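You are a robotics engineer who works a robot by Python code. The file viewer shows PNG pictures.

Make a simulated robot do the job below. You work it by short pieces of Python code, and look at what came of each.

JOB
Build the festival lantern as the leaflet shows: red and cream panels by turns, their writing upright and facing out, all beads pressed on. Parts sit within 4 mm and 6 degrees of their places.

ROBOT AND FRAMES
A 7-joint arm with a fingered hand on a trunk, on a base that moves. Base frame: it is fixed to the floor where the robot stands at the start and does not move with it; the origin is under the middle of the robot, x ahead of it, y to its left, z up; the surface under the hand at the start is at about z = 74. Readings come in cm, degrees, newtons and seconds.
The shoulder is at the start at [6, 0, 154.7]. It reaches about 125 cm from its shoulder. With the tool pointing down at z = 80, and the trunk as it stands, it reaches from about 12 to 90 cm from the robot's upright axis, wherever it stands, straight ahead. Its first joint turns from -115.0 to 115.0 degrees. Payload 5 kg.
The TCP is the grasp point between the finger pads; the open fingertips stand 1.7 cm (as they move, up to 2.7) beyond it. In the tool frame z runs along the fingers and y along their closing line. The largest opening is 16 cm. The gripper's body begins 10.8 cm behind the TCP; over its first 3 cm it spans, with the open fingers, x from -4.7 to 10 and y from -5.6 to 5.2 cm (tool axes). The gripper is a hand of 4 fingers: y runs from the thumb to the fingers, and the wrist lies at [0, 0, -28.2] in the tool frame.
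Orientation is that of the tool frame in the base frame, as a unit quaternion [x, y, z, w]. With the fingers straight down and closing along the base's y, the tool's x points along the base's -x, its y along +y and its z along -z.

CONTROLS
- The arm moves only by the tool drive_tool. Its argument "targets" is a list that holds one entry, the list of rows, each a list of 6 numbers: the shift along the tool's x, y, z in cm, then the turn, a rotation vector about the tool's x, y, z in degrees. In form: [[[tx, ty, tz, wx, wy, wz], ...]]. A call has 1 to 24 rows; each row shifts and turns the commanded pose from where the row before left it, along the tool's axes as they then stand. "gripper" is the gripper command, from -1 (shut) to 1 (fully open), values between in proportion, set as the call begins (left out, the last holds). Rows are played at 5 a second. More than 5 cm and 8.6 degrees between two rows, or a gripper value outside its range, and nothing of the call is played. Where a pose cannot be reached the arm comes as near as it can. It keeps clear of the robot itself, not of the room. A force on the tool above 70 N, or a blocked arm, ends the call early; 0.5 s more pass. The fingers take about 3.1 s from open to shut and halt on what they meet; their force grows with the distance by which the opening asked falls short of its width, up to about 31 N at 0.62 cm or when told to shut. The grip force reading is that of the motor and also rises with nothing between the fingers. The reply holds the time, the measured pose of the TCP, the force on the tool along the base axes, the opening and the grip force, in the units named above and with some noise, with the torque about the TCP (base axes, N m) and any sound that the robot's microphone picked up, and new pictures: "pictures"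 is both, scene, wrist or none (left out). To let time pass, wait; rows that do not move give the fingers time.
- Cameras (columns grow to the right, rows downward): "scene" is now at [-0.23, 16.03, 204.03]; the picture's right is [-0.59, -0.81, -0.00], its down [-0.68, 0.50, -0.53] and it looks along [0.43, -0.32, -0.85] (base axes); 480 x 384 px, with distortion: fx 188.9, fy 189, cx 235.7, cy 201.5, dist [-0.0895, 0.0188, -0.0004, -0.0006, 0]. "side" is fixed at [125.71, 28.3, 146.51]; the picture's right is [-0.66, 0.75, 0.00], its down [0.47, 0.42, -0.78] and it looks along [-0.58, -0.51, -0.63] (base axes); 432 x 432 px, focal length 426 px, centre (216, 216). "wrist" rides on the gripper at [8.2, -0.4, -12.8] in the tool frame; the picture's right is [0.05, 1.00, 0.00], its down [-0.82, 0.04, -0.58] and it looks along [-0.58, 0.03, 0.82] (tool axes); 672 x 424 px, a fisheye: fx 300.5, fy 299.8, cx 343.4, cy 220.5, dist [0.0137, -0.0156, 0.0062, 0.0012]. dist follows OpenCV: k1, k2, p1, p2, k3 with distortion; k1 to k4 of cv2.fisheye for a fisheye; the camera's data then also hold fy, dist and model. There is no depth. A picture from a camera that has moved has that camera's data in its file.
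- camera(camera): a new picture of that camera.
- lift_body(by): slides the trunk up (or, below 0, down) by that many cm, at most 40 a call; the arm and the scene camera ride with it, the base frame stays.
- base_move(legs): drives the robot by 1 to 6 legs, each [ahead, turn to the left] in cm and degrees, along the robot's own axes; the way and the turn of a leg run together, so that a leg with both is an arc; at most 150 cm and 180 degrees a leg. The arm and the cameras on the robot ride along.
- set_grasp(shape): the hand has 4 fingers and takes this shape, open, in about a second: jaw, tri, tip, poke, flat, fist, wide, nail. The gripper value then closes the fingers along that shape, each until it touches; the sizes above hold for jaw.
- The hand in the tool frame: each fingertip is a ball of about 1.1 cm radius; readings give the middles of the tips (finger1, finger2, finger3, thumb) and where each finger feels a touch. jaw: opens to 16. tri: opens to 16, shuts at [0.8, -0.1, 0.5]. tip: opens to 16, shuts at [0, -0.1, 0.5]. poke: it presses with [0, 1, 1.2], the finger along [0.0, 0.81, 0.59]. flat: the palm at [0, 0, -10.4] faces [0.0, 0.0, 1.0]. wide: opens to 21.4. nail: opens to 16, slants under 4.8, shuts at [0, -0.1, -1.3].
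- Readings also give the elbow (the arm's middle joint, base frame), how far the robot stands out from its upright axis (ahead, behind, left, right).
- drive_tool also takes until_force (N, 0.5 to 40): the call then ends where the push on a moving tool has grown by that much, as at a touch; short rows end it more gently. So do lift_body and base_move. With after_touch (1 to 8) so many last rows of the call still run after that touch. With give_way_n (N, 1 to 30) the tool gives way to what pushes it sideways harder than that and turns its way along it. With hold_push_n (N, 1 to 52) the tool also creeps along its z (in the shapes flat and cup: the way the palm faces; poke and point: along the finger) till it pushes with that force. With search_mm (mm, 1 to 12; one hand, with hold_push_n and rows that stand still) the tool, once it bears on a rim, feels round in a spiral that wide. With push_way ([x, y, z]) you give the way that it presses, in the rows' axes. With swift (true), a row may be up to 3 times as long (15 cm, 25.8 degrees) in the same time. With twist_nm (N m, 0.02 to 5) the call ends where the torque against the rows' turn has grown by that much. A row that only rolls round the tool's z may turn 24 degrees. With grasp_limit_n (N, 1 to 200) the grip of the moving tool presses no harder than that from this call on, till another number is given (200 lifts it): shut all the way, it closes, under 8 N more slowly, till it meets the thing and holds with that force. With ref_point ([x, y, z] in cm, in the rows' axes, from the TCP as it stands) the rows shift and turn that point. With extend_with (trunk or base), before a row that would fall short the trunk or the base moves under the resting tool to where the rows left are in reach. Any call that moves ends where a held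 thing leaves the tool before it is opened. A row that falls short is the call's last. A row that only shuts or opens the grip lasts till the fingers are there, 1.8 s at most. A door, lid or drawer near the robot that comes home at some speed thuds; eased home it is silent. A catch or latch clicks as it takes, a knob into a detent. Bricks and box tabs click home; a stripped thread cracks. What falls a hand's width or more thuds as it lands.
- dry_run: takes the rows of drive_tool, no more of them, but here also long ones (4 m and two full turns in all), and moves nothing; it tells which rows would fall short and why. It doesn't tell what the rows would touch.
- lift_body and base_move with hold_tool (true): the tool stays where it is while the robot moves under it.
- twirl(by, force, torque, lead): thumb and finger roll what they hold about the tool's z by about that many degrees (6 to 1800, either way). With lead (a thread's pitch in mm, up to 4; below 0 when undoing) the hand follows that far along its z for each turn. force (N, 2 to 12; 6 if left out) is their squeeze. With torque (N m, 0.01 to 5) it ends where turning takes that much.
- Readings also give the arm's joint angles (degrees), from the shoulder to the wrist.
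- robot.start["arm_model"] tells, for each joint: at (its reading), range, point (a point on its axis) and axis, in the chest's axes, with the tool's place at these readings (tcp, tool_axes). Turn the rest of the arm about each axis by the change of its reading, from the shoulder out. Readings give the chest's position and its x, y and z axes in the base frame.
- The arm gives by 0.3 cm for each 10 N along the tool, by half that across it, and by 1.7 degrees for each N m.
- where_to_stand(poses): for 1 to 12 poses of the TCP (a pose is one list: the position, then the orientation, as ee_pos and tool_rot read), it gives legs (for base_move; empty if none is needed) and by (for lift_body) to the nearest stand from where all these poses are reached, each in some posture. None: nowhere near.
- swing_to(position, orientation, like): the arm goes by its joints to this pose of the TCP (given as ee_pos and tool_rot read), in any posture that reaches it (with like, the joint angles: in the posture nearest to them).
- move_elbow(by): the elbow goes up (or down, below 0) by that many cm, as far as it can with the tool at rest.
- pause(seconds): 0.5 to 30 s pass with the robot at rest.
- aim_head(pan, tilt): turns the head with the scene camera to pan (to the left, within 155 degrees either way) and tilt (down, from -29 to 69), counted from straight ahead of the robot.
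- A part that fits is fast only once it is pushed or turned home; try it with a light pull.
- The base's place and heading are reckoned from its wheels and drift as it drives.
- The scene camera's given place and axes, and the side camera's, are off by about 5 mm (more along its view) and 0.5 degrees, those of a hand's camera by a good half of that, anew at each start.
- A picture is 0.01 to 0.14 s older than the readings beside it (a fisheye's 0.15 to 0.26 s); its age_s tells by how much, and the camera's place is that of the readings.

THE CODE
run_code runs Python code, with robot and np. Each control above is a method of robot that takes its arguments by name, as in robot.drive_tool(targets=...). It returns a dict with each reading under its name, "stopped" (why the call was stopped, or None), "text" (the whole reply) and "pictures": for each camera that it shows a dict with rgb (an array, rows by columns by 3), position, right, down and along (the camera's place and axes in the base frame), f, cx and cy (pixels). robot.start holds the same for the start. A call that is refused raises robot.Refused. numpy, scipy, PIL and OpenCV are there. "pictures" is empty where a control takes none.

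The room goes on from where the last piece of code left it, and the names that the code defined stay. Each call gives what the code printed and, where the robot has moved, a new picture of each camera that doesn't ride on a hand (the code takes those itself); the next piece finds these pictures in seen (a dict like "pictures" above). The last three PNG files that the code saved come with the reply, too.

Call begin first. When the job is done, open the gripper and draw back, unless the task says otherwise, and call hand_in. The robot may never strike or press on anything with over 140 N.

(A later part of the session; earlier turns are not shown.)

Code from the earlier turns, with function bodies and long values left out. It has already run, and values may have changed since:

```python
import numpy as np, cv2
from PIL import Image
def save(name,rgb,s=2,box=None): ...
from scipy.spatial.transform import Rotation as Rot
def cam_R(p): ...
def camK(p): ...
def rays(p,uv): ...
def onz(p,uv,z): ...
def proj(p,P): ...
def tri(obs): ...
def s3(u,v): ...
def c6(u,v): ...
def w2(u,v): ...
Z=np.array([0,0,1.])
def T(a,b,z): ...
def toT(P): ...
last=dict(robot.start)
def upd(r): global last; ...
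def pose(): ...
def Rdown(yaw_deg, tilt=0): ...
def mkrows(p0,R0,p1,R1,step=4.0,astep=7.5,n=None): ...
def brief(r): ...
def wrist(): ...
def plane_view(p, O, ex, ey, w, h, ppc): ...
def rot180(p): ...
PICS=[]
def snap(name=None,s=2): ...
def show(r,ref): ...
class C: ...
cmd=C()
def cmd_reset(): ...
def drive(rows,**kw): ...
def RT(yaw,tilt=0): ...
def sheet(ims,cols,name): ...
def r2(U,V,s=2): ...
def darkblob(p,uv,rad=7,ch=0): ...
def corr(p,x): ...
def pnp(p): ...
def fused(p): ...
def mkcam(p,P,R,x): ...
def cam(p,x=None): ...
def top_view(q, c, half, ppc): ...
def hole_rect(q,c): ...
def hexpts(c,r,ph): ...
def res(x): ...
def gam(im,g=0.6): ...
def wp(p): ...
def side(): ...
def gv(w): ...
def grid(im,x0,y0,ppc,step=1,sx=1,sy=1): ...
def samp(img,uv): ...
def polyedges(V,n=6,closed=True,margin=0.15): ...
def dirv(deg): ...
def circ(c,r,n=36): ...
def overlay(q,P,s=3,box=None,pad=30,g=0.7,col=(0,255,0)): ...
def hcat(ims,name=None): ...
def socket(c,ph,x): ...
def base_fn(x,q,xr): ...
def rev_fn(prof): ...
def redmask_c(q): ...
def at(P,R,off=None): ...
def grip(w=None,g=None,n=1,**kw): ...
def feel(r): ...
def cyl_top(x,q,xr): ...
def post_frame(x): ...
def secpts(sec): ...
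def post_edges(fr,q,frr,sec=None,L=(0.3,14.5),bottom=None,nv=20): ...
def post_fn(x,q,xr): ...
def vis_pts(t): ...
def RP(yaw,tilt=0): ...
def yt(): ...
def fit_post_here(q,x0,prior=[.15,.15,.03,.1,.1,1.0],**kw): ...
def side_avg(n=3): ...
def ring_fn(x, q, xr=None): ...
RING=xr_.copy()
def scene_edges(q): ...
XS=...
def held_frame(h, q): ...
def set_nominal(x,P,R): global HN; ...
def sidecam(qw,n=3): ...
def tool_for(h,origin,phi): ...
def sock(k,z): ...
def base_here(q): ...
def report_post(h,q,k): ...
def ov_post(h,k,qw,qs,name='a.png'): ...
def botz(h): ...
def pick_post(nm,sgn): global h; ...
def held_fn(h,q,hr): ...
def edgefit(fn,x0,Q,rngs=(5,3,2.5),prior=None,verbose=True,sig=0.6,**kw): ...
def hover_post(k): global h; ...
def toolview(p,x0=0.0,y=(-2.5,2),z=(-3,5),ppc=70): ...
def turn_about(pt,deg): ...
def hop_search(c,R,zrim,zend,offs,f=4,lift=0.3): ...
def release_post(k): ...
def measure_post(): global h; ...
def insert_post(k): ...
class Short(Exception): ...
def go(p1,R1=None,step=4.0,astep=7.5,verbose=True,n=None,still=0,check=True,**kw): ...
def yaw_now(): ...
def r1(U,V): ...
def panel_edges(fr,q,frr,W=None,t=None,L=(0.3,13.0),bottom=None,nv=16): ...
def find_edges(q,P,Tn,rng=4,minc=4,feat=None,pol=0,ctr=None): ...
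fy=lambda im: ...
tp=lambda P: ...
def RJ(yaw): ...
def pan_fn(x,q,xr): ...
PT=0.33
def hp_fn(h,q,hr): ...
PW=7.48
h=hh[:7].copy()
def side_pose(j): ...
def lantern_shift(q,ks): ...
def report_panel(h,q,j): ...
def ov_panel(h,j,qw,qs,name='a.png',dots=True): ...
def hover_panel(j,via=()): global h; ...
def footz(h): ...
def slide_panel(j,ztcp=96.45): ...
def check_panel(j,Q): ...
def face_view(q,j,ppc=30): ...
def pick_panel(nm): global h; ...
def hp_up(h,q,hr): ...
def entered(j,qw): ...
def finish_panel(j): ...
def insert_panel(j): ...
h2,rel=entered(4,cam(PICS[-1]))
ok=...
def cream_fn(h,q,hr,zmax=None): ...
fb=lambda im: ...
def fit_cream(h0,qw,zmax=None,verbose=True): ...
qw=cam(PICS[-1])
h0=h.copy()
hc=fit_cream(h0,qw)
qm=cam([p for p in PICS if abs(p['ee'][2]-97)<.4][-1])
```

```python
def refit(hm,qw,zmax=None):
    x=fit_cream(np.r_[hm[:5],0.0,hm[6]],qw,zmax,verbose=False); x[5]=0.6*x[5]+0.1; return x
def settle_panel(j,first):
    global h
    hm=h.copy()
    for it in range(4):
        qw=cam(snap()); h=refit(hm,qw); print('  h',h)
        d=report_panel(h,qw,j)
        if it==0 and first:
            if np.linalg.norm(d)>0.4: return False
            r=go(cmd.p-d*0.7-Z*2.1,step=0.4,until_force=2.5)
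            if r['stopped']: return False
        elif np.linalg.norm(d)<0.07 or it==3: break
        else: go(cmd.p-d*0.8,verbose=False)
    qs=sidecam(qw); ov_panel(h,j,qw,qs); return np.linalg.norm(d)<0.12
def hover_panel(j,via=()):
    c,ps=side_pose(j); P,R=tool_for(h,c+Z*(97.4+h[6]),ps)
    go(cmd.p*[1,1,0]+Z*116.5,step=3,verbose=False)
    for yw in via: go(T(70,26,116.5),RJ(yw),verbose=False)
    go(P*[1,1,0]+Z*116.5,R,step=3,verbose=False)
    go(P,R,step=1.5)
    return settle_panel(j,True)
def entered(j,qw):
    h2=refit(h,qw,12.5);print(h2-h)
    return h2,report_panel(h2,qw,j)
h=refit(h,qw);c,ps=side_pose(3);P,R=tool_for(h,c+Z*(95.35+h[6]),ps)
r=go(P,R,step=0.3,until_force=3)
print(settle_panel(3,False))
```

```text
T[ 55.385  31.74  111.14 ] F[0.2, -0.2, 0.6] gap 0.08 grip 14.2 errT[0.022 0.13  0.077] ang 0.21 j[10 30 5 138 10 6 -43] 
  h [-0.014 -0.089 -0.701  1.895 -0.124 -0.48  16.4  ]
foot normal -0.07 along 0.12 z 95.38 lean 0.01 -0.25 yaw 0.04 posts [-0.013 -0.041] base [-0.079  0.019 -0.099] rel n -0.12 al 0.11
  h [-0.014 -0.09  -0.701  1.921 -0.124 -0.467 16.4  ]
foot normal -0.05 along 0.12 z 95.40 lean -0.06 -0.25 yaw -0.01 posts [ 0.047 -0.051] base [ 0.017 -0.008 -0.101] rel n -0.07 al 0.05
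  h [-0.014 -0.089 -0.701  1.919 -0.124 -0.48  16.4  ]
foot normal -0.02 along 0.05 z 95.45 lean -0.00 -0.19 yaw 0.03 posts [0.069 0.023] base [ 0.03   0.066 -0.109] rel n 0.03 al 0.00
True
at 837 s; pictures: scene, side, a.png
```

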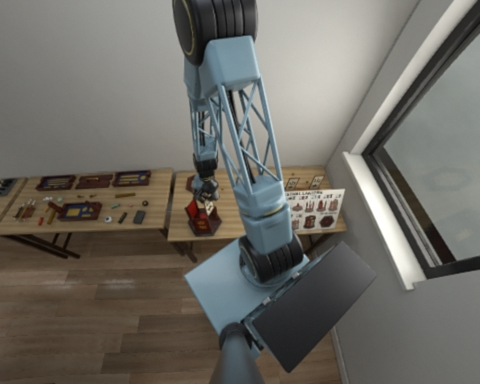

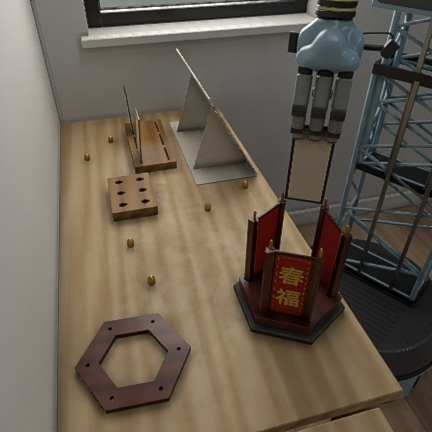

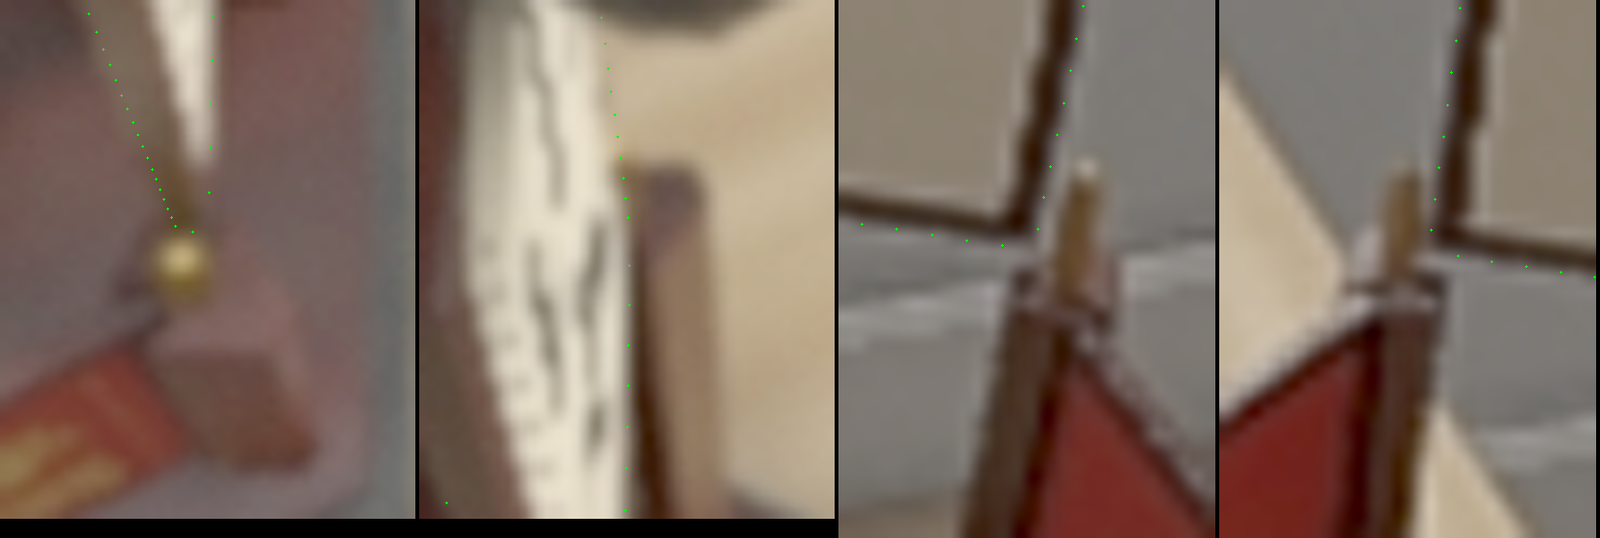

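```python
def pick_cream(nm):
    global h
    if not pick_panel(nm): return False
    h=refit(h,cam(PICS[-1]));print('cream h',h); return True
ok=insert_panel(3)
if ok: ok=pick_cream('BL')
if ok: print(hover_panel(1,via=(-90,)))
```

```text
T[ 55.229  31.558 108.68 ] F[0.0, -0.2, -0.2] gap 0.08 grip 14.2 errT[ 0.027 -0.016  0.083] ang 0.18 j[11 34 5 138 10 2 -43] 
[-0.    -0.003 -0.    -0.141  0.    -0.077  0.   ]
foot normal 0.02 along -0.00 z 92.93 lean 0.13 -0.23 yaw 0.14 posts [ 0.074 -0.052] base [ 0.045  0.01  -0.125] rel n 0.02 al -0.09
T[ 55.345  31.561 103.89 ] F[0.1, 0.3, 0.4] gap 0.08 grip 14.6 errT[ 0.062 -0.029 -0.11 ] ang 0.18 j[12 41 6 137 9 -3 -43] 
T[ 55.394  31.651 100.05 ] F[-0.5, -0.8, -1.5] gap 0.08 grip 14.4 errT[0.068 0.054 0.05 ] ang 0.18 j[12 46 6 136 9 -7 -43] 
T[55.429 31.745 97.55 ] F[-0.5, -0.2, -0.3] gap 0.08 grip 13.8 errT[0.082 0.139 0.05 ] ang 0.18 j[13 50 7 134 13 -9 -48] 
T[55.453 31.653 96.58 ] F[-0.8, 0.3, -0.2] gap 0.08 grip 14.2 errT[0.093 0.039 0.13 ] ang 0.18 j[14 51 8 134 12 -10 -48] 
T[ 80.79  -26.082  92.96 ] F[-0.7, -0.5, -0.2] gap 2.51 grip 0.0 errT[-0.014 -0.042  0.012] ang 0.30 j[59 65 -5 87 16 25 -43] 
n [18] mad 1.06
[ 0.031 -0.004  0.009  0.106 -0.    -0.303]
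T[ 80.619 -26.167  90.49 ] F[-0.5, 0.4, -0.1] gap 2.51 grip 0.1 errT[-0.185 -0.128  0.042] ang 0.30 j[60 68 -5 86 16 24 -43] 
{'stopped': None, 'mean force': [0.12, -0.03, 0.06], 'finger_gap': 0.04, 'grip_force': 14.2, 'fingertips': [[3.01, 0.8, 0.61], [-0.01, 0.94, 0.48], [-3.0, 0.81, 0.6], [0.07, -1.35, 0.44]], 'touch': [[3.03, -0.03, 0.59], [0.03, 0.03, 0.52], [-3.04, 0.02, 0.56], [0.03, -0.37, 0.41]]}
T[ 80.852 -26.066  93.48 ] F[0.4, 0.4, 0.5] gap 0.04 grip 14.3 errT[ 0.081 -0.003  0.024] ang 0.20 j[59 65 -5 88 16 25 -42] 
n [47, 62] mad 0.15
h [-0.031 -0.131 -0.648  0.038  0.743 -1.574 16.397  7.478]
cream h [-0.031 -0.174 -0.648  0.129  0.743 -0.7   16.397]
T[ 55.649  44.005 113.19 ] F[0.6, -0.7, 0.0] gap 0.07 grip 13.6 errT[0.071 0.033 0.025] ang 0.25 j[-38 38 -33 124 33 28 74] 
  h [-0.031 -0.186 -0.648  0.323  0.744 -0.6   16.397]
foot normal -0.12 along -0.13 z 97.37 lean -0.03 0.14 yaw -0.15 posts [-0.061 -0.023] base [0.004 0.065 0.021] rel n -0.13 al -0.19
T[ 55.429  43.829 111.09 ] F[-0.4, -0.3, -0.6] gap 0.02 grip 14.5 errT[-0.003 -0.163  0.019] ang 0.25 j[-36 40 -31 124 35 26 73] 
  h [-0.031 -0.217 -0.648 -0.133  0.744 -0.535 16.397]
foot normal -0.18 along 0.08 z 95.24 lean 0.44 0.11 yaw -0.21 posts [-0.038 -0.02 ] base [ 0.027  0.057 -0.022] rel n -0.18 al 0.04
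  h [-0.031 -0.215 -0.648 -0.154  0.744 -0.597 16.397]
foot normal 0.02 along 0.07 z 95.20 lean 0.51 0.12 yaw -0.15 posts [-0.017 -0.01 ] base [ 0.048  0.072 -0.071] rel n 0.02 al 0.05
True
at 891 s; pictures: scene, side, c.png, b.png, a.png
```

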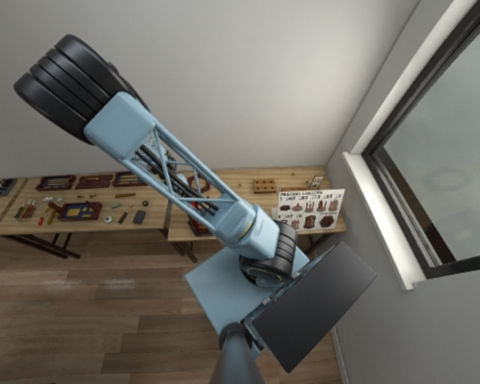

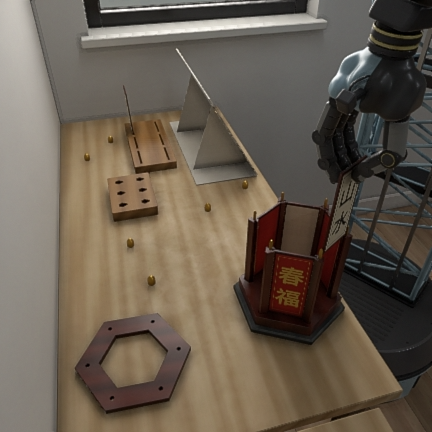

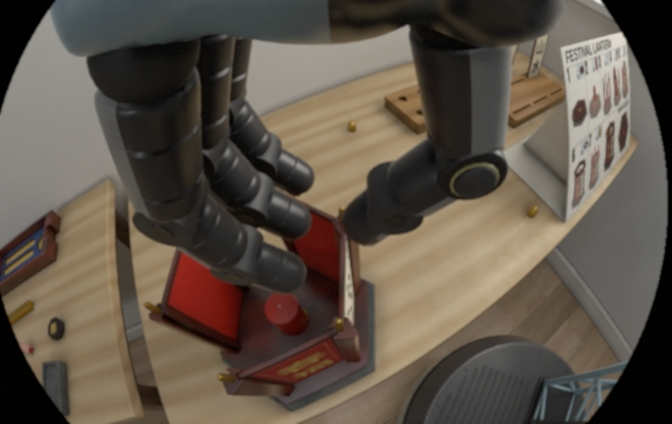

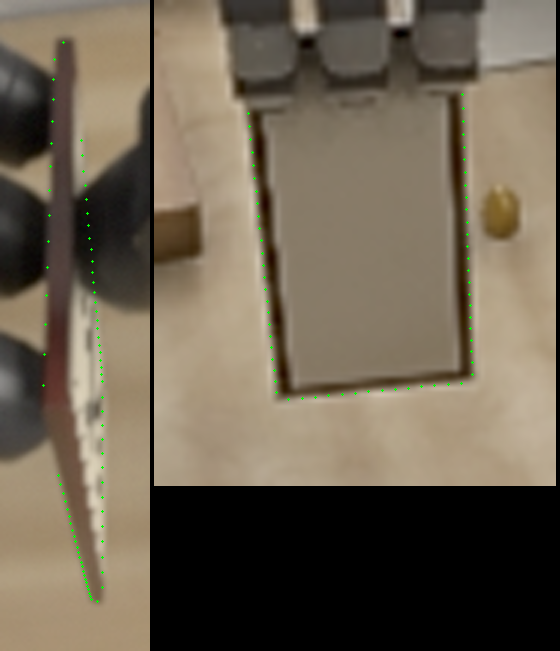

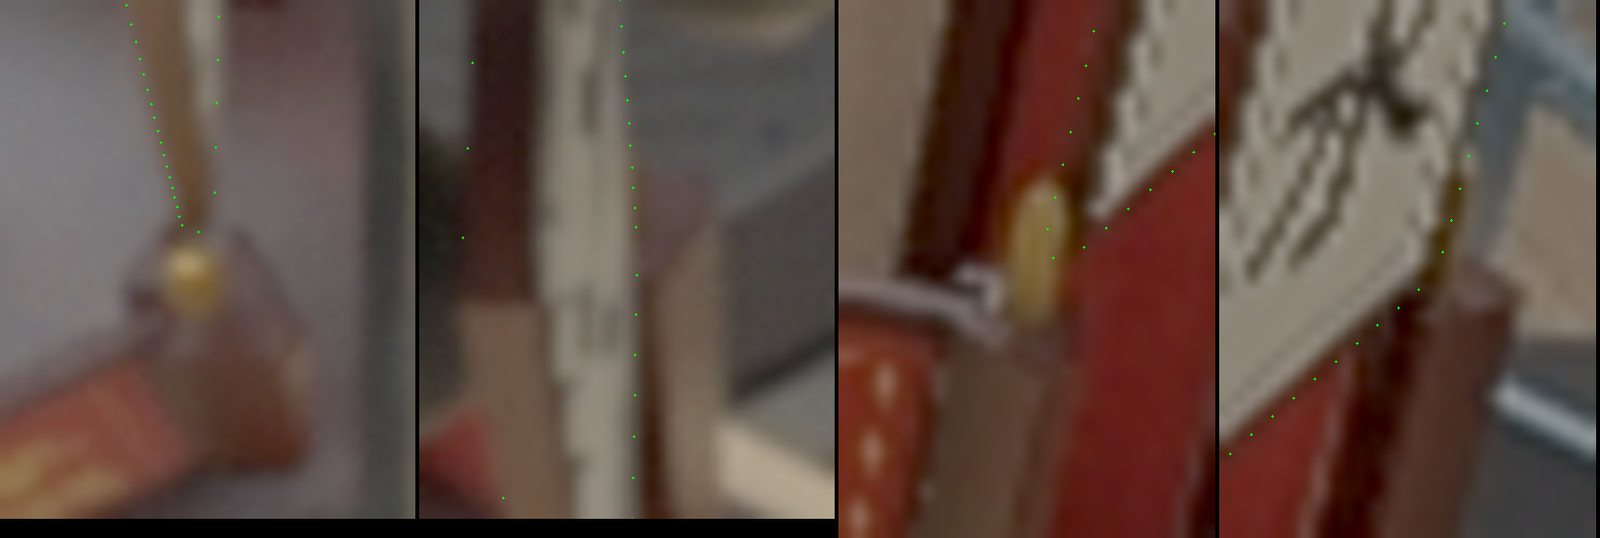

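```python
ok=insert_panel(1)
if ok:
    go(T(72,20,110),RJ(-90),verbose=False)
    ok=pick_cream('BR')
if ok: print(hover_panel(5,via=(40,)))
```

```text
T[ 55.377  43.985 110.62 ] F[0.3, -0.6, 0.0] gap 0.02 grip 14.5 errT[ 0.007 -0.119  2.054] ang 0.23 j[-36 40 -30 124 35 26 73] STOP stopped in row 5: the force on the tool changed by as much as was aske
T[ 55.328  44.061 108.51 ] F[-0.4, -0.4, 0.1] gap 0.04 grip 13.8 errT[ 0.005  0.017 -0.042] ang 0.31 j[-34 42 -28 124 37 24 72] 
[-0.    -0.007 -0.    -0.248  0.     0.084 -0.   ]
foot normal 0.04 along 0.07 z 92.74 lean 0.71 0.18 yaw -0.29 posts [-0.011 -0.027] base [ 0.045  0.089 -0.036] rel n 0.06 al 0.05
T[ 55.519  44.041 103.9  ] F[0.1, -0.1, 0.5] gap 0.04 grip 13.8 errT[ 0.059  0.047 -0.1  ] ang 0.25 j[-30 46 -23 123 40 19 69] 
T[ 55.46   44.133 100.23 ] F[0.3, 0.2, 1.2] gap 0.04 grip 14.2 errT[-0.075  0.162  0.23 ] ang 0.32 j[-27 50 -19 122 42 16 68] 
T[55.357 43.996 97.59 ] F[0.4, -0.2, -0.8] gap 0.04 grip 13.7 errT[-0.201  0.026  0.09 ] ang 0.32 j[-25 53 -17 120 43 14 67] 
T[55.588 43.989 96.51 ] F[0.2, -0.1, 0.5] gap 0.04 grip 13.4 errT[0.027 0.032 0.06 ] ang 0.25 j[-24 54 -16 120 43 12 66] 
T[ 82.072 -45.18   92.93 ] F[0.2, 0.5, 0.5] gap 2.38 grip 0.1 errT[ 0.004 -0.121 -0.018] ang 0.27 j[75 75 3 61 -0 41 -41] 
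n [31] mad 0.33
[-0.028  0.027  0.003  0.098  0.    -0.326]
T[ 82.293 -45.062  90.37 ] F[0.1, -0.6, 0.2] gap 2.38 grip 0.1 errT[ 0.226 -0.003 -0.078] ang 0.28 j[75 78 3 59 -0 40 -41] 
{'stopped': None, 'mean force': [0.01, 0.02, -0.01], 'finger_gap': 0.1, 'grip_force': 13.8, 'fingertips': [[3.04, 0.99, 0.62], [0.05, 1.02, 0.57], [-2.97, 1.03, 0.56], [-0.03, -1.23, 0.27]], 'touch': [[3.02, 0.09, 0.45], [-0.02, 0.17, 0.46], [-2.97, 0.09, 0.53], [0.02, -0.29, 0.53]]}
T[ 82.167 -45.143  93.41 ] F[-1.3, 0.5, 0.3] gap 0.1 grip 14.4 errT[ 0.054 -0.083 -0.023] ang 0.28 j[75 75 3 61 0 40 -41] 
n [39, 62] mad 0.06
h [-0.085  0.069 -0.644  2.743  0.079 -0.43  16.399  7.483]
cream h [-0.085  0.043 -0.644  2.755  0.08  -0.413 16.399]
T[ 66.309  37.599 113.29 ] F[1.2, 0.3, 0.2] gap 0.06 grip 14.4 errT[-0.065  0.045  0.135] ang 0.31 j[40 48 44 113 -42 44 -117] 
  h [-0.085  0.033 -0.644  3.054  0.08  -0.372 16.399]
foot normal 0.09 along 0.08 z 97.50 lean -0.40 -0.11 yaw -0.19 posts [-0.032  0.033] base [ 0.062 -0.012 -0.122] rel n 0.12 al 0.05
T[ 66.326  37.574 110.99 ] F[0.7, 0.5, -0.7] gap 0.0 grip 13.5 errT[ 0.049  0.045 -0.09 ] ang 0.22 j[39 50 43 113 -43 43 -116] 
  h [-0.084  0.013 -0.644  2.949  0.081 -0.169 16.399]
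foot normal 0.12 along 0.02 z 95.21 lean -0.28 -0.10 yaw -0.42 posts [-0.005  0.062] base [ 0.02  -0.013 -0.042] rel n 0.12 al -0.04
  h [-0.084  0.011 -0.644  2.956  0.081 -0.131 16.399]
foot normal -0.04 along 0.03 z 95.23 lean -0.30 -0.13 yaw -0.42 posts [0.025 0.019] base [ 0.154  0.003 -0.007] rel n -0.06 al 0.01
True
at 951 s; pictures: scene, side, c.png, b.png, a.png
```

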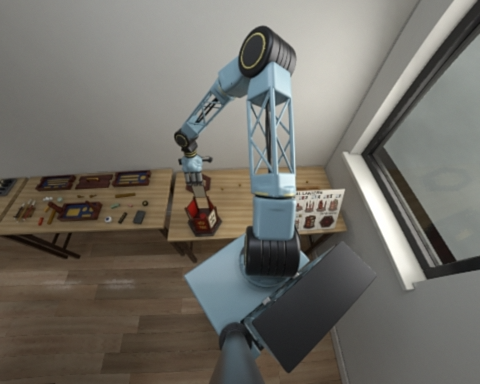

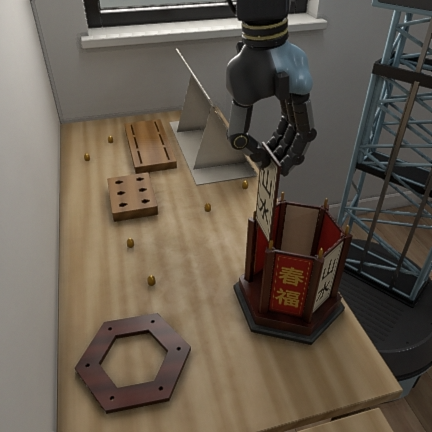

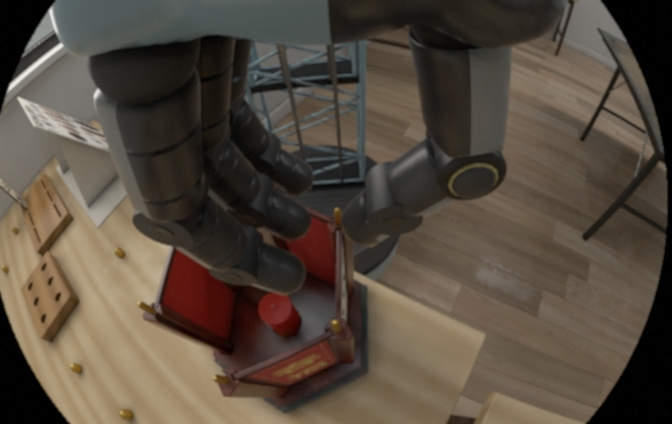

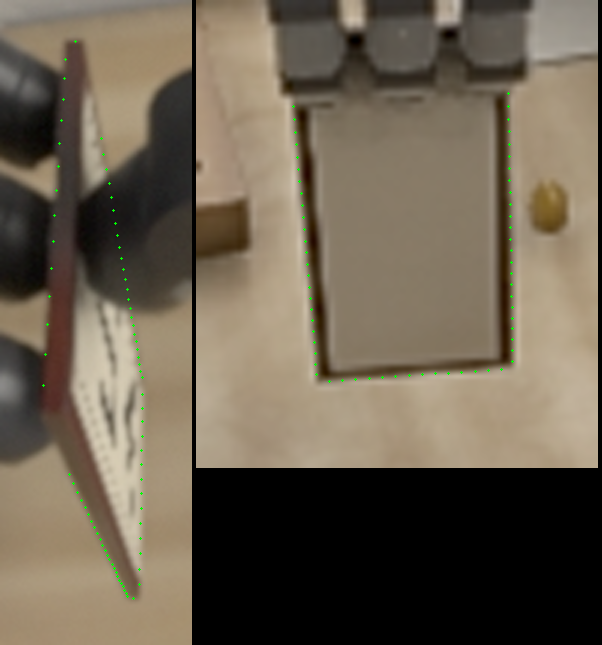

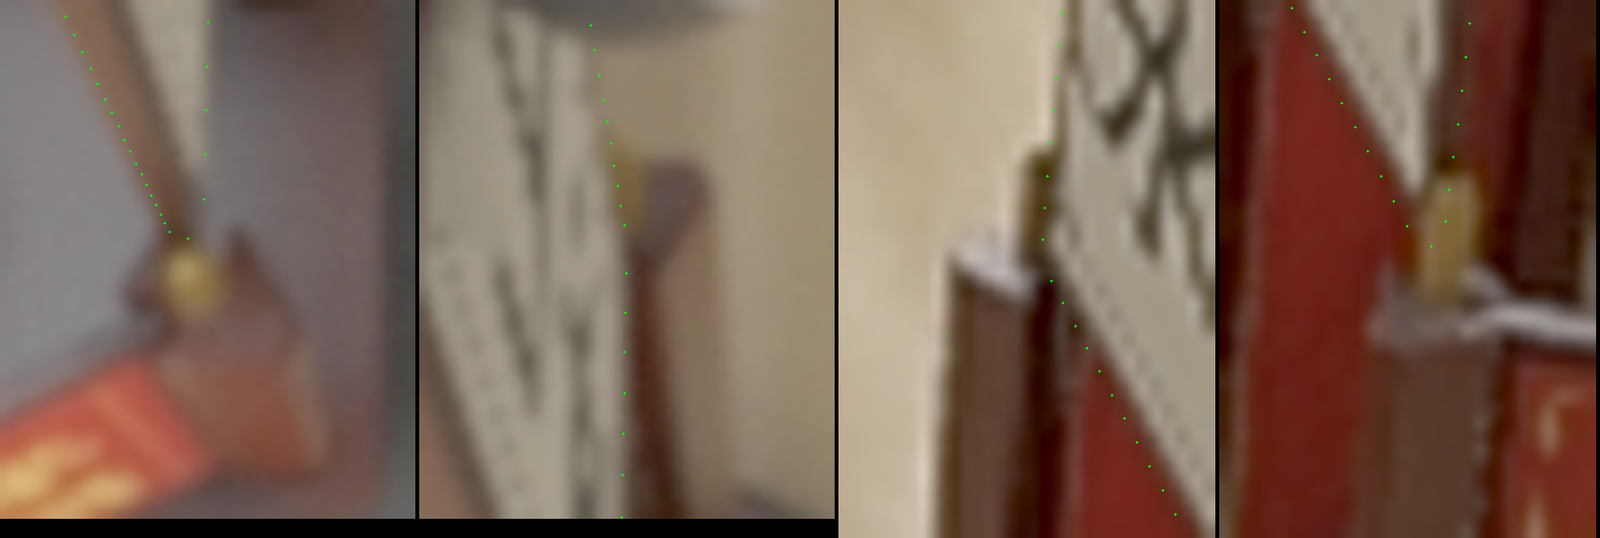

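```python
go(cmd.p+dirv(359)*0.09-Z*0.1,verbose=False)
ok=insert_panel(5)
if ok:
    LV=[]
    r=go(T(59,35,106),RT(60,-5),gripper=1,still=8,verbose=False)
    r=go(T(59,35,102),RT(85,-5));LV.append(snap())
    r=go(T(57,37.7,102),RT(0,-5));LV.append(snap())
    r=go(T(59,37.7,103),RT(0,-30));LV.append(snap())
    r=go(T(59,40,102),RT(-90,-5));LV.append(snap())
    sheet([gam(rot180(p),.8) for p in LV],2,'b.png')
```

```text
T[ 66.119  37.525 108.47 ] F[-0.7, 0.2, -0.1] gap 0.0 grip 13.7 errT[-0.138 -0.042  0.001] ang 0.31 j[38 52 41 113 -45 41 -115] 
[-0.     0.001 -0.     0.094  0.     0.141  0.   ]
foot normal 0.07 along 0.04 z 92.70 lean -0.40 -0.10 yaw -0.56 posts [0.037 0.028] base [ 0.108 -0.017 -0.042] rel n 0.03 al 0.01
T[ 66.089  37.684 104.   ] F[0.8, -0.1, -0.3] gap 0.0 grip 13.9 errT[-0.202  0.125  0.   ] ang 0.31 j[35 55 37 112 -48 37 -113] 
T[66.221 37.46  99.97 ] F[0.6, 0.3, 0.0] gap 0.0 grip 13.4 errT[-0.084 -0.105 -0.03 ] ang 0.31 j[34 59 35 110 -51 35 -111] 
T[66.147 37.686 97.52 ] F[-0.7, 0.8, -0.7] gap 0.0 grip 14.0 errT[-0.171  0.132  0.02 ] ang 0.23 j[32 61 33 109 -52 34 -110] 
T[66.294 37.53  96.55 ] F[-0.3, 0.5, -0.5] gap 0.0 grip 14.3 errT[-0.027 -0.031  0.1  ] ang 0.31 j[32 62 32 109 -53 33 -110] 
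T[ 58.971  35.043 101.8  ] F[0.6, 0.2, 0.3] gap 16.0 grip 0.1 errT[-0.029  0.043 -0.2  ] ang 0.25 j[20 48 23 124 -60 24 -88] 
T[ 56.952  37.68  101.95 ] F[0.2, 1.1, 0.3] gap 16.0 grip 0.0 errT[-0.048 -0.02  -0.05 ] ang 0.34 j[12 47 13 124 -26 16 -34] 
T[ 58.91   37.698 103.05 ] F[-0.6, 0.6, 0.2] gap 16.0 grip 0.1 errT[-0.09  -0.002  0.05 ] ang 0.38 j[30 58 29 106 -16 49 -51] 
T[ 59.029  40.018 102.04 ] F[-0.2, -0.7, -0.9] gap 16.0 grip 0.1 errT[0.029 0.018 0.04 ] ang 0.40 j[3 45 3 125 17 8 15]
at 980 s; pictures: scene, side, c.png, b.png
```

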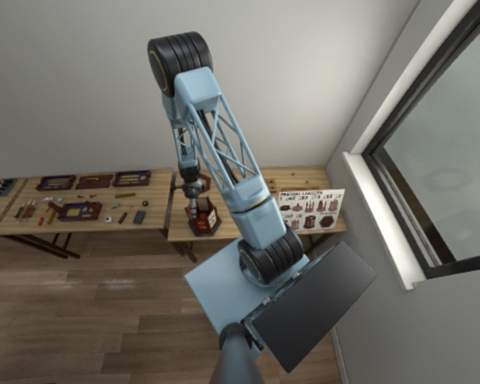

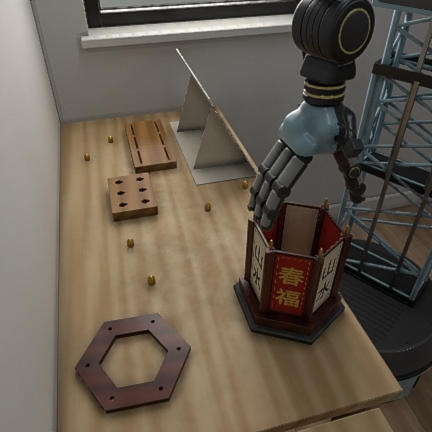

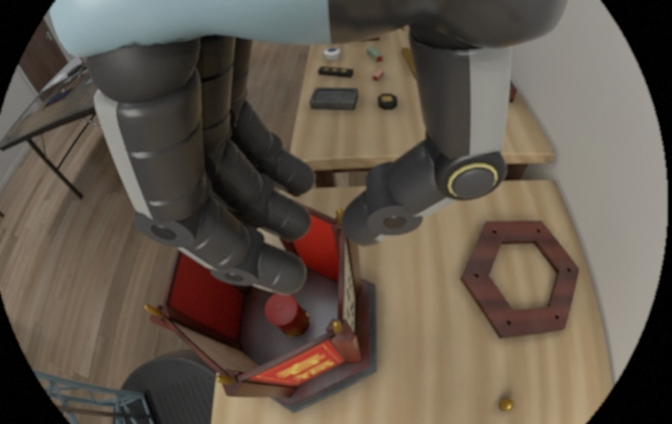

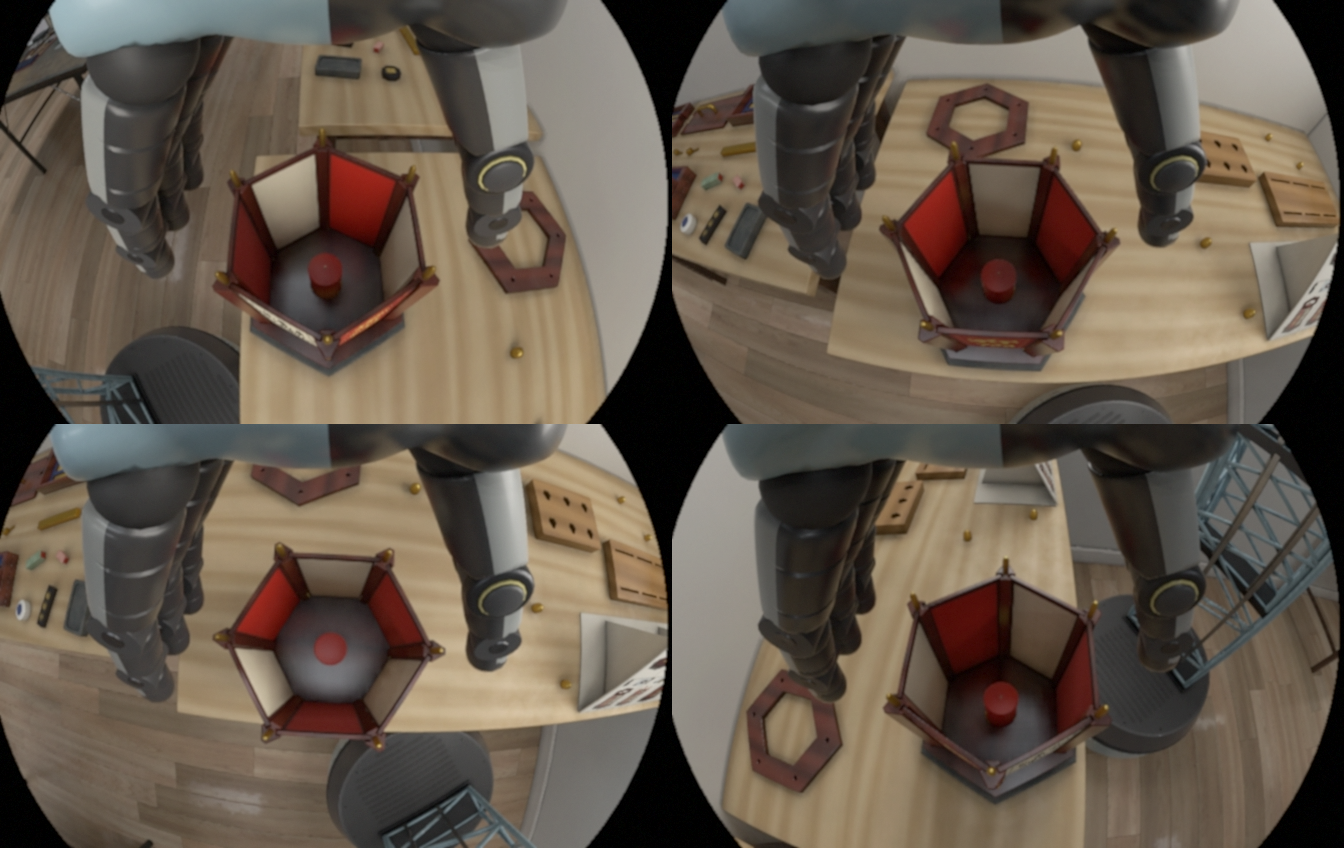

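```python
go(T(62,40,112),RT(0,0),verbose=False)
r=upd(robot.set_grasp(shape='wide'));print(feel(r))
r=go(T(72,55,116),RT(64,37))
ims=[]
def gw(w): return float(np.clip(w/10.7-1,-1,1))
for w in [20.6,18.7]:
    r=drive([[0]*6]*6,gripper=gw(w)); print(feel(r))
    sp=corr(side(),XS); P,R=pose()
    im=plane_view(sp,P+R.apply([0,-15,-8]),R.apply([0,1,0]),R.apply([0,0,1]),30,11,45)
    im=grid(gam(im),-15,-8,45)
    for t in r['fingertips'][1::2]: cv2.circle(im,(int((t[1]+15)*45),int((t[2]+8)*45)),42,(255,0,0),1)
    ims.append(im)
sheet(ims,1,'a.png')
```

```text
{'stopped': None, 'finger_gap': 21.17, 'grip_force': 0.0, 'fingertips': [[3.02, 11.66, -1.13], [0.02, 11.78, -1.07], [-3.03, 11.78, -1.17], [0.09, -11.81, -1.48]]}
T[ 72.03   54.992 115.89 ] F[-0.7, -0.2, 0.1] gap 21.25 grip 0.0 errT[ 0.03  -0.008 -0.11 ] ang 0.20 j[15 40 16 118 -56 -13 -68] 
{'stopped': None, 'mean force': [-0.13, 0.03, 0.11], 'finger_gap': 20.7, 'grip_force': 0.0, 'fingertips': [[3.02, 11.43, -0.95], [-0.05, 11.37, -0.91], [-2.98, 11.4, -0.95], [-0.01, -11.47, -1.2]]}
{'stopped': None, 'mean force': [0.06, -0.2, 0.01], 'finger_gap': 18.56, 'grip_force': 0.0, 'fingertips': [[3.06, 10.38, -0.25], [-0.04, 10.41, -0.2], [-3.0, 10.42, -0.19], [0.03, -10.61, -0.35]]}
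at 990 s; pictures: scene, side, a.png
```

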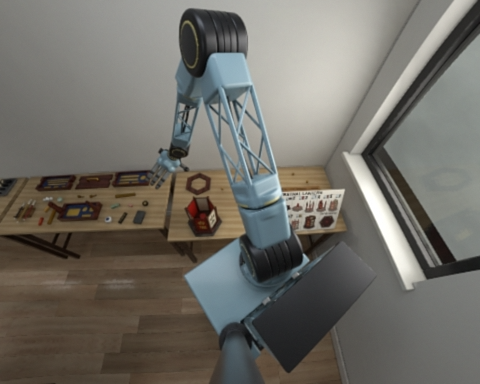

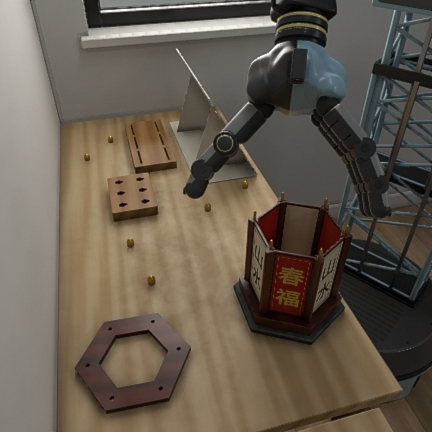

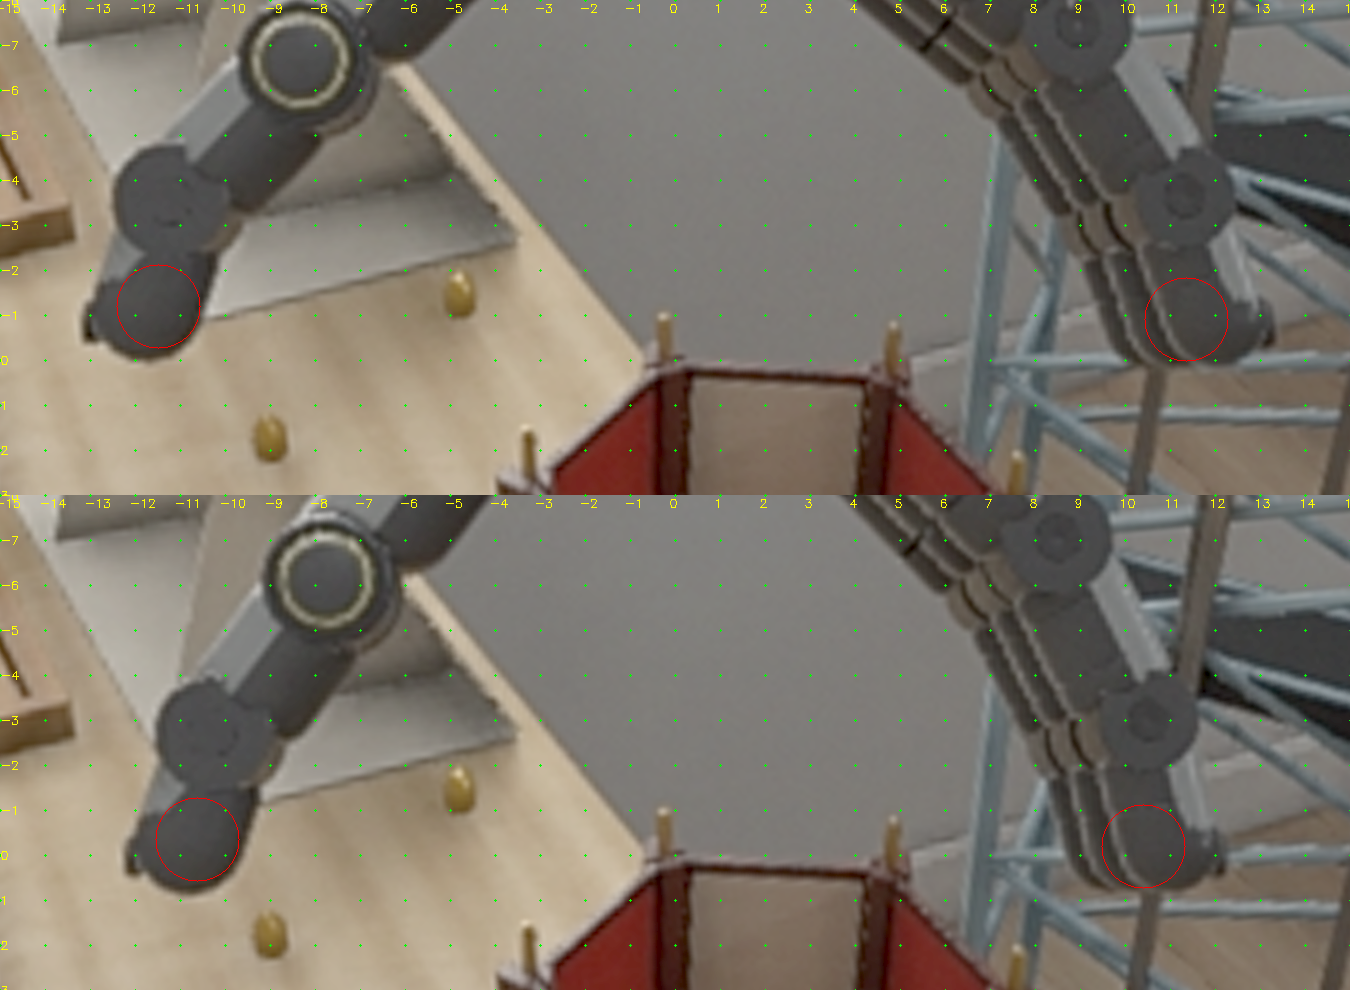

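```python
r=go(T(76,48,112),RT(10,0),gripper=gw(20.2),verbose=False)
Rg=RT(-4.05)
r=go(T(90,44,104),Rg,verbose=False)
r=go(T(92.9,43.38,80),Rg,step=3)
q=cam(snap())
y=edgefit(lambda y,q,yr:ring_fn(np.r_[y[0],y[1],RING[2],y[2],RING[4:]],q),RING[[0,1,3]],[q],rngs=(4,3,2.5));print(y,toT(q['P']))
r=go(T(92.9,43.38,76),Rg,step=1,until_force=4)
r=go(T(92.9,43.38,73.6),Rg,step=0.15,until_force=3)
p=snap('a.png');print(feel(last),toT(cam(p)['P']))
```

```text
T[93.094 43.345 79.96 ] F[0.4, -0.4, -0.5] gap 20.14 grip 0.0 errT[ 0.194 -0.035 -0.04 ] ang 0.07 j[18 90 19 50 -28 44 -50] 
n [80] mad 0.20
[92.879 43.379 -4.054] [93.123 43.337 80.   ]
T[92.823 43.433 76.23 ] F[0.8, 0.7, -0.2] gap 20.14 grip 0.0 errT[-0.077  0.053  0.23 ] ang 0.21 j[17 94 19 45 -28 44 -51] 
T[92.948 43.406 74.1  ] F[-1.0, -0.6, 1.7] gap 20.15 grip 0.1 errT[0.048 0.026 0.5  ] ang 0.26 j[16 97 19 41 -28 44 -52] STOP stopped in row 16: the force on the tool changed by as much as was ask
{'stopped': None, 'mean force': [-0.08, -0.63, 1.69], 'finger_gap': 20.42, 'grip_force': 1.3, 'fingertips': [[3.02, 11.1, -0.82], [-0.01, 11.27, -0.79], [-3.01, 11.06, -0.73], [-0.03, -11.32, -1.12]], 'touch': [[2.92, 11.16, 0.18], [-0.03, 11.17, 0.19], None, [-0.03, -11.28, 0.07]]} [93.049 43.443 74.073]
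at 1003 s; pictures: scene, side, a.png
```

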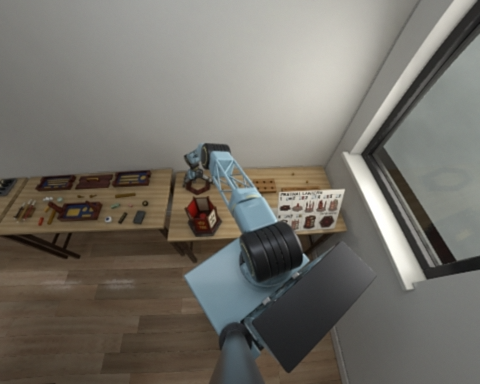

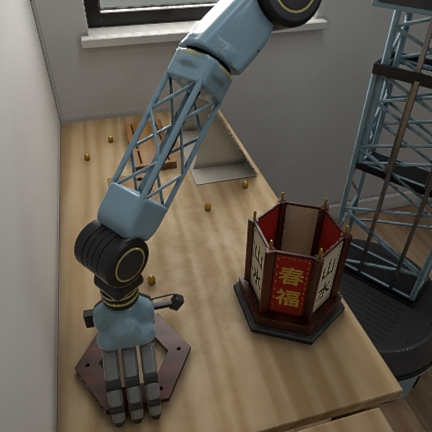

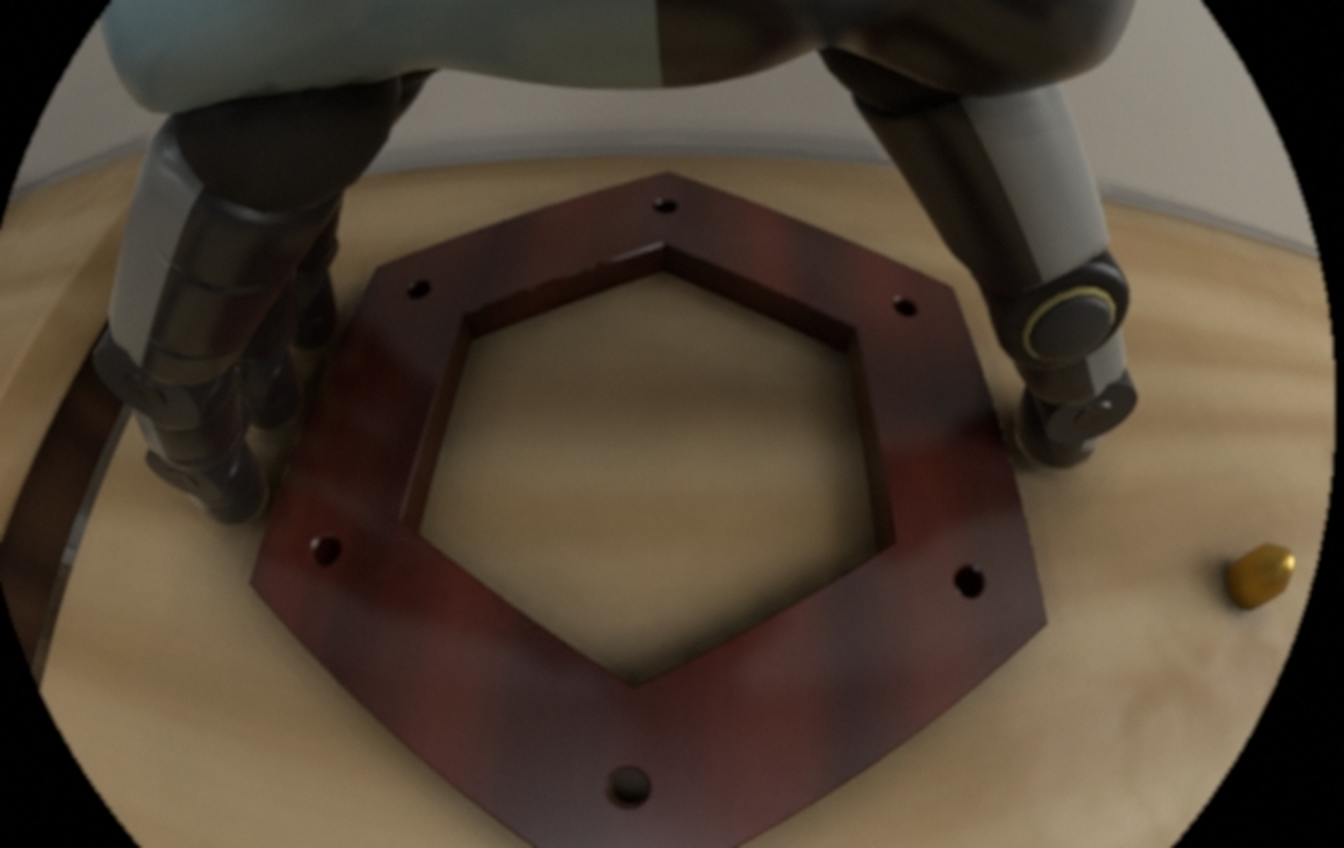

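```python
r=go(T(92.9,43.38,74.68),Rg,step=0.3)
r=grip(g=-1,n=6,grasp_limit_n=18);print(feel(r))
p1=snap()
r=go(cmd.p+Z*1.5,step=0.3);print(feel(r))
p2=snap();print(feel(last))
hcat([gam(rot180(p),.8) for p in(p1,p2)],'a.png');
```

```text
T[93.059 43.418 74.65 ] F[0.3, 0.4, 0.3] gap 20.23 grip 0.0 errT[ 0.159  0.038 -0.03 ] ang 0.24 j[16 96 19 42 -28 44 -52] 
{'stopped': None, 'mean force': [0.5, 0.96, 2.24], 'finger_gap': 18.41, 'grip_force': 18.3, 'fingertips': [[2.99, 10.17, -0.12], [-0.01, 10.18, -0.14], [-3.0, 10.26, -0.03], [0.04, -10.5, -0.37]], 'touch': [[2.99, 9.34, -0.2], [-0.01, 9.42, -0.22], [-2.98, 9.26, -0.2], [-0.04, -9.52, -0.33]]}
T[92.962 43.403 76.23 ] F[0.4, -0.9, -2.2] gap 18.4 grip 18.0 errT[-0.035 -0.     0.068] ang 0.29 j[17 94 19 45 -28 44 -51] 
{'stopped': None, 'finger_gap': 18.4, 'grip_force': 18.0, 'fingertips': [[3.02, 10.19, -0.09], [-0.02, 10.17, -0.03], [-3.0, 10.26, -0.03], [0.04, -10.5, -0.37]], 'touch': [[3.05, 9.26, -0.25], [0.01, 9.26, -0.21], [-3.08, 9.31, -0.2], [-0.02, -9.55, -0.24]]}
{'stopped': None, 'mean force': [0.11, -0.44, -1.88], 'finger_gap': 18.4, 'grip_force': 18.0, 'fingertips': [[3.02, 10.19, -0.09], [-0.02, 10.17, -0.03], [-3.0, 10.26, -0.03], [0.04, -10.5, -0.37]], 'touch': [[3.03, 9.31, -0.2], [-0.01, 9.33, -0.14], [-3.05, 9.29, -0.21], [-0.04, -9.61, -0.3]]}
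at 1008 s; pictures: scene, side, a.png
```

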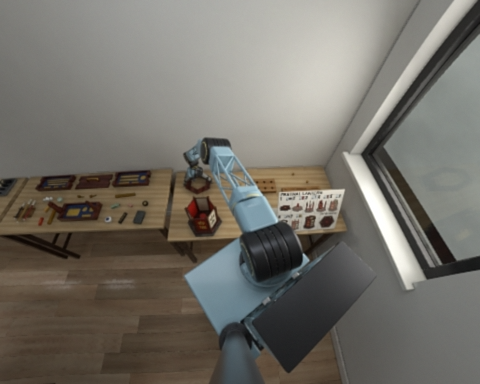

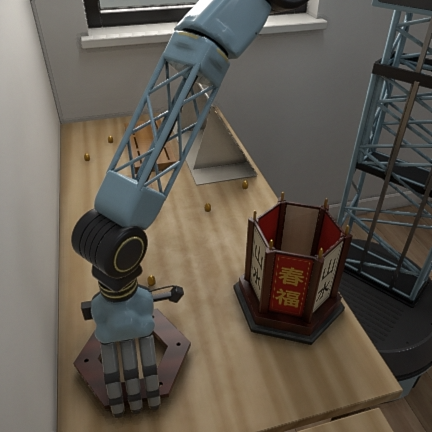

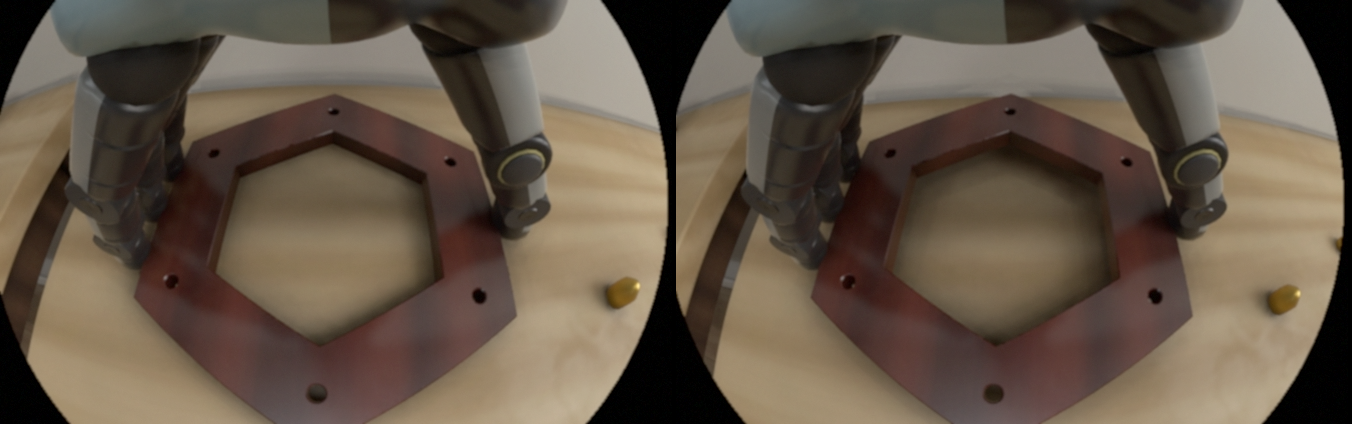

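```python
r=upd(robot.pause(seconds=8));p3=snap();print(feel(last))
def ring_held(g,q):
    R=q['R']*Rot.from_rotvec(np.radians(g[3:6])); c=q['P']+q['R'].apply(g[:3]); return c,R
def hexl(r,ph=0): 
    an=np.radians(ph+60*np.arange(6)); return np.c_[r*np.cos(an),-r*np.sin(an),np.zeros(6)]
def rh_fn(g,q,gr=None):
    c,R=ring_held(g,q); up=R.apply([0,0,-1]); Ro,Ri,rh=(g[6:9] if len(g)>6 else RG)
    P,Tn,_=polyedges(c+R.apply(hexl(Ro)),14,margin=.08); vis=((P-q['position'])*np.cross(Tn,up)).sum(1)>1.0
    P2,T2,_=polyedges(c+R.apply(hexl(Ri)),10,margin=.1); vis2=((P2-q['position'])*np.cross(T2,up)).sum(1)<-0.5
    an=np.arange(12)*np.pi/6; D=R.apply(np.c_[np.cos(an),np.sin(an),0*an]); TT=np.cross(up,D)
    H_=c+R.apply(hexl(8.5)); P3=np.vstack([x+rh*D for x in H_]); T3=np.tile(TT,(6,1))
    return np.vstack([P,P2,P3]),np.vstack([Tn,T2,T3]),np.r_[vis,vis2,np.ones(72,bool)]
for p in(p1,p2,p3):
    q=cam(p); g=edgefit(rh_fn,[0,-0.1,-0.4,0,0,0,10.9,6.42,.36],[q],rngs=(5,3,2.5),prior=[1,1,1,3,3,3,.1,.1,.1]);print(g)
Image.fromarray(overlay(q,vis_pts(rh_fn(g,q)),3,pad=10)).save('a.png')
QL=[cam(p) for p in LV]
def pin_fn(x,q,xr):
    c=T(x[0],x[1],0); d=c-q['position']; d[2]=0; dist=np.linalg.norm(d); d/=dist; lat=np.cross(Z,d)
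    zs=np.linspace(95.1,96.3,7); P=np.vstack([c+Z*zs[:,None]+s_*lat*x[2] for s_ in(1,-1)])
    return P,np.tile(Z,(14,1)),np.full(14,dist>4)
PINS=[]
for k in range(6):
    S_=toT(sock(k,0)[0]); x=edgefit(pin_fn,[S_[0],S_[1],.28],QL,rngs=(3,2.5,2),prior=[.3,.3,.03],verbose=False);PINS.append(x);print(k,x,x[:2]-S_[:2])
hcat([overlay(QL[i],pin_fn(PINS[k],QL[i],None)[0],6,pad=12) for i in(0,1) for k in range(6)],'b.png');
```

```text
{'stopped': None, 'mean force': [0.18, -0.1, -1.93], 'finger_gap': 18.45, 'grip_force': 18.2, 'fingertips': [[2.99, 10.09, 0.0], [0.01, 10.11, -0.03], [-3.03, 10.1, 0.0], [-0.01, -10.66, -0.44]], 'touch': [[3.01, 9.23, -0.19], [-0.05, 9.2, -0.24], [-2.94, 9.22, -0.19], [0.06, -9.6, -0.34]]}
n [157] mad 0.22
[ 0.164 -0.157 -0.243 -0.123  0.04  -0.009 10.821  6.48   0.365]
n [162] mad 0.26
[ 0.164 -0.176 -0.213 -0.092 -0.245  0.003 10.817  6.47   0.367]
n [161] mad 0.24
[ 0.159 -0.225 -0.209 -0.082 -0.312  0.011 10.823  6.478  0.366]
0 [66.458 41.913  0.294] [0.006 0.034]
1 [59.133 46.223  0.28 ] [-0.031 -0.011]
2 [51.787 42.061  0.272] [ 0.039 -0.04 ]
3 [51.689 33.61   0.266] [ 0.068 -0.002]
4 [59.014 29.315  0.268] [0.106 0.059]
5 [66.387 33.44   0.28 ] [0.063 0.05 ]
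at 1017 s; pictures: scene, side, a.png, b.png
```

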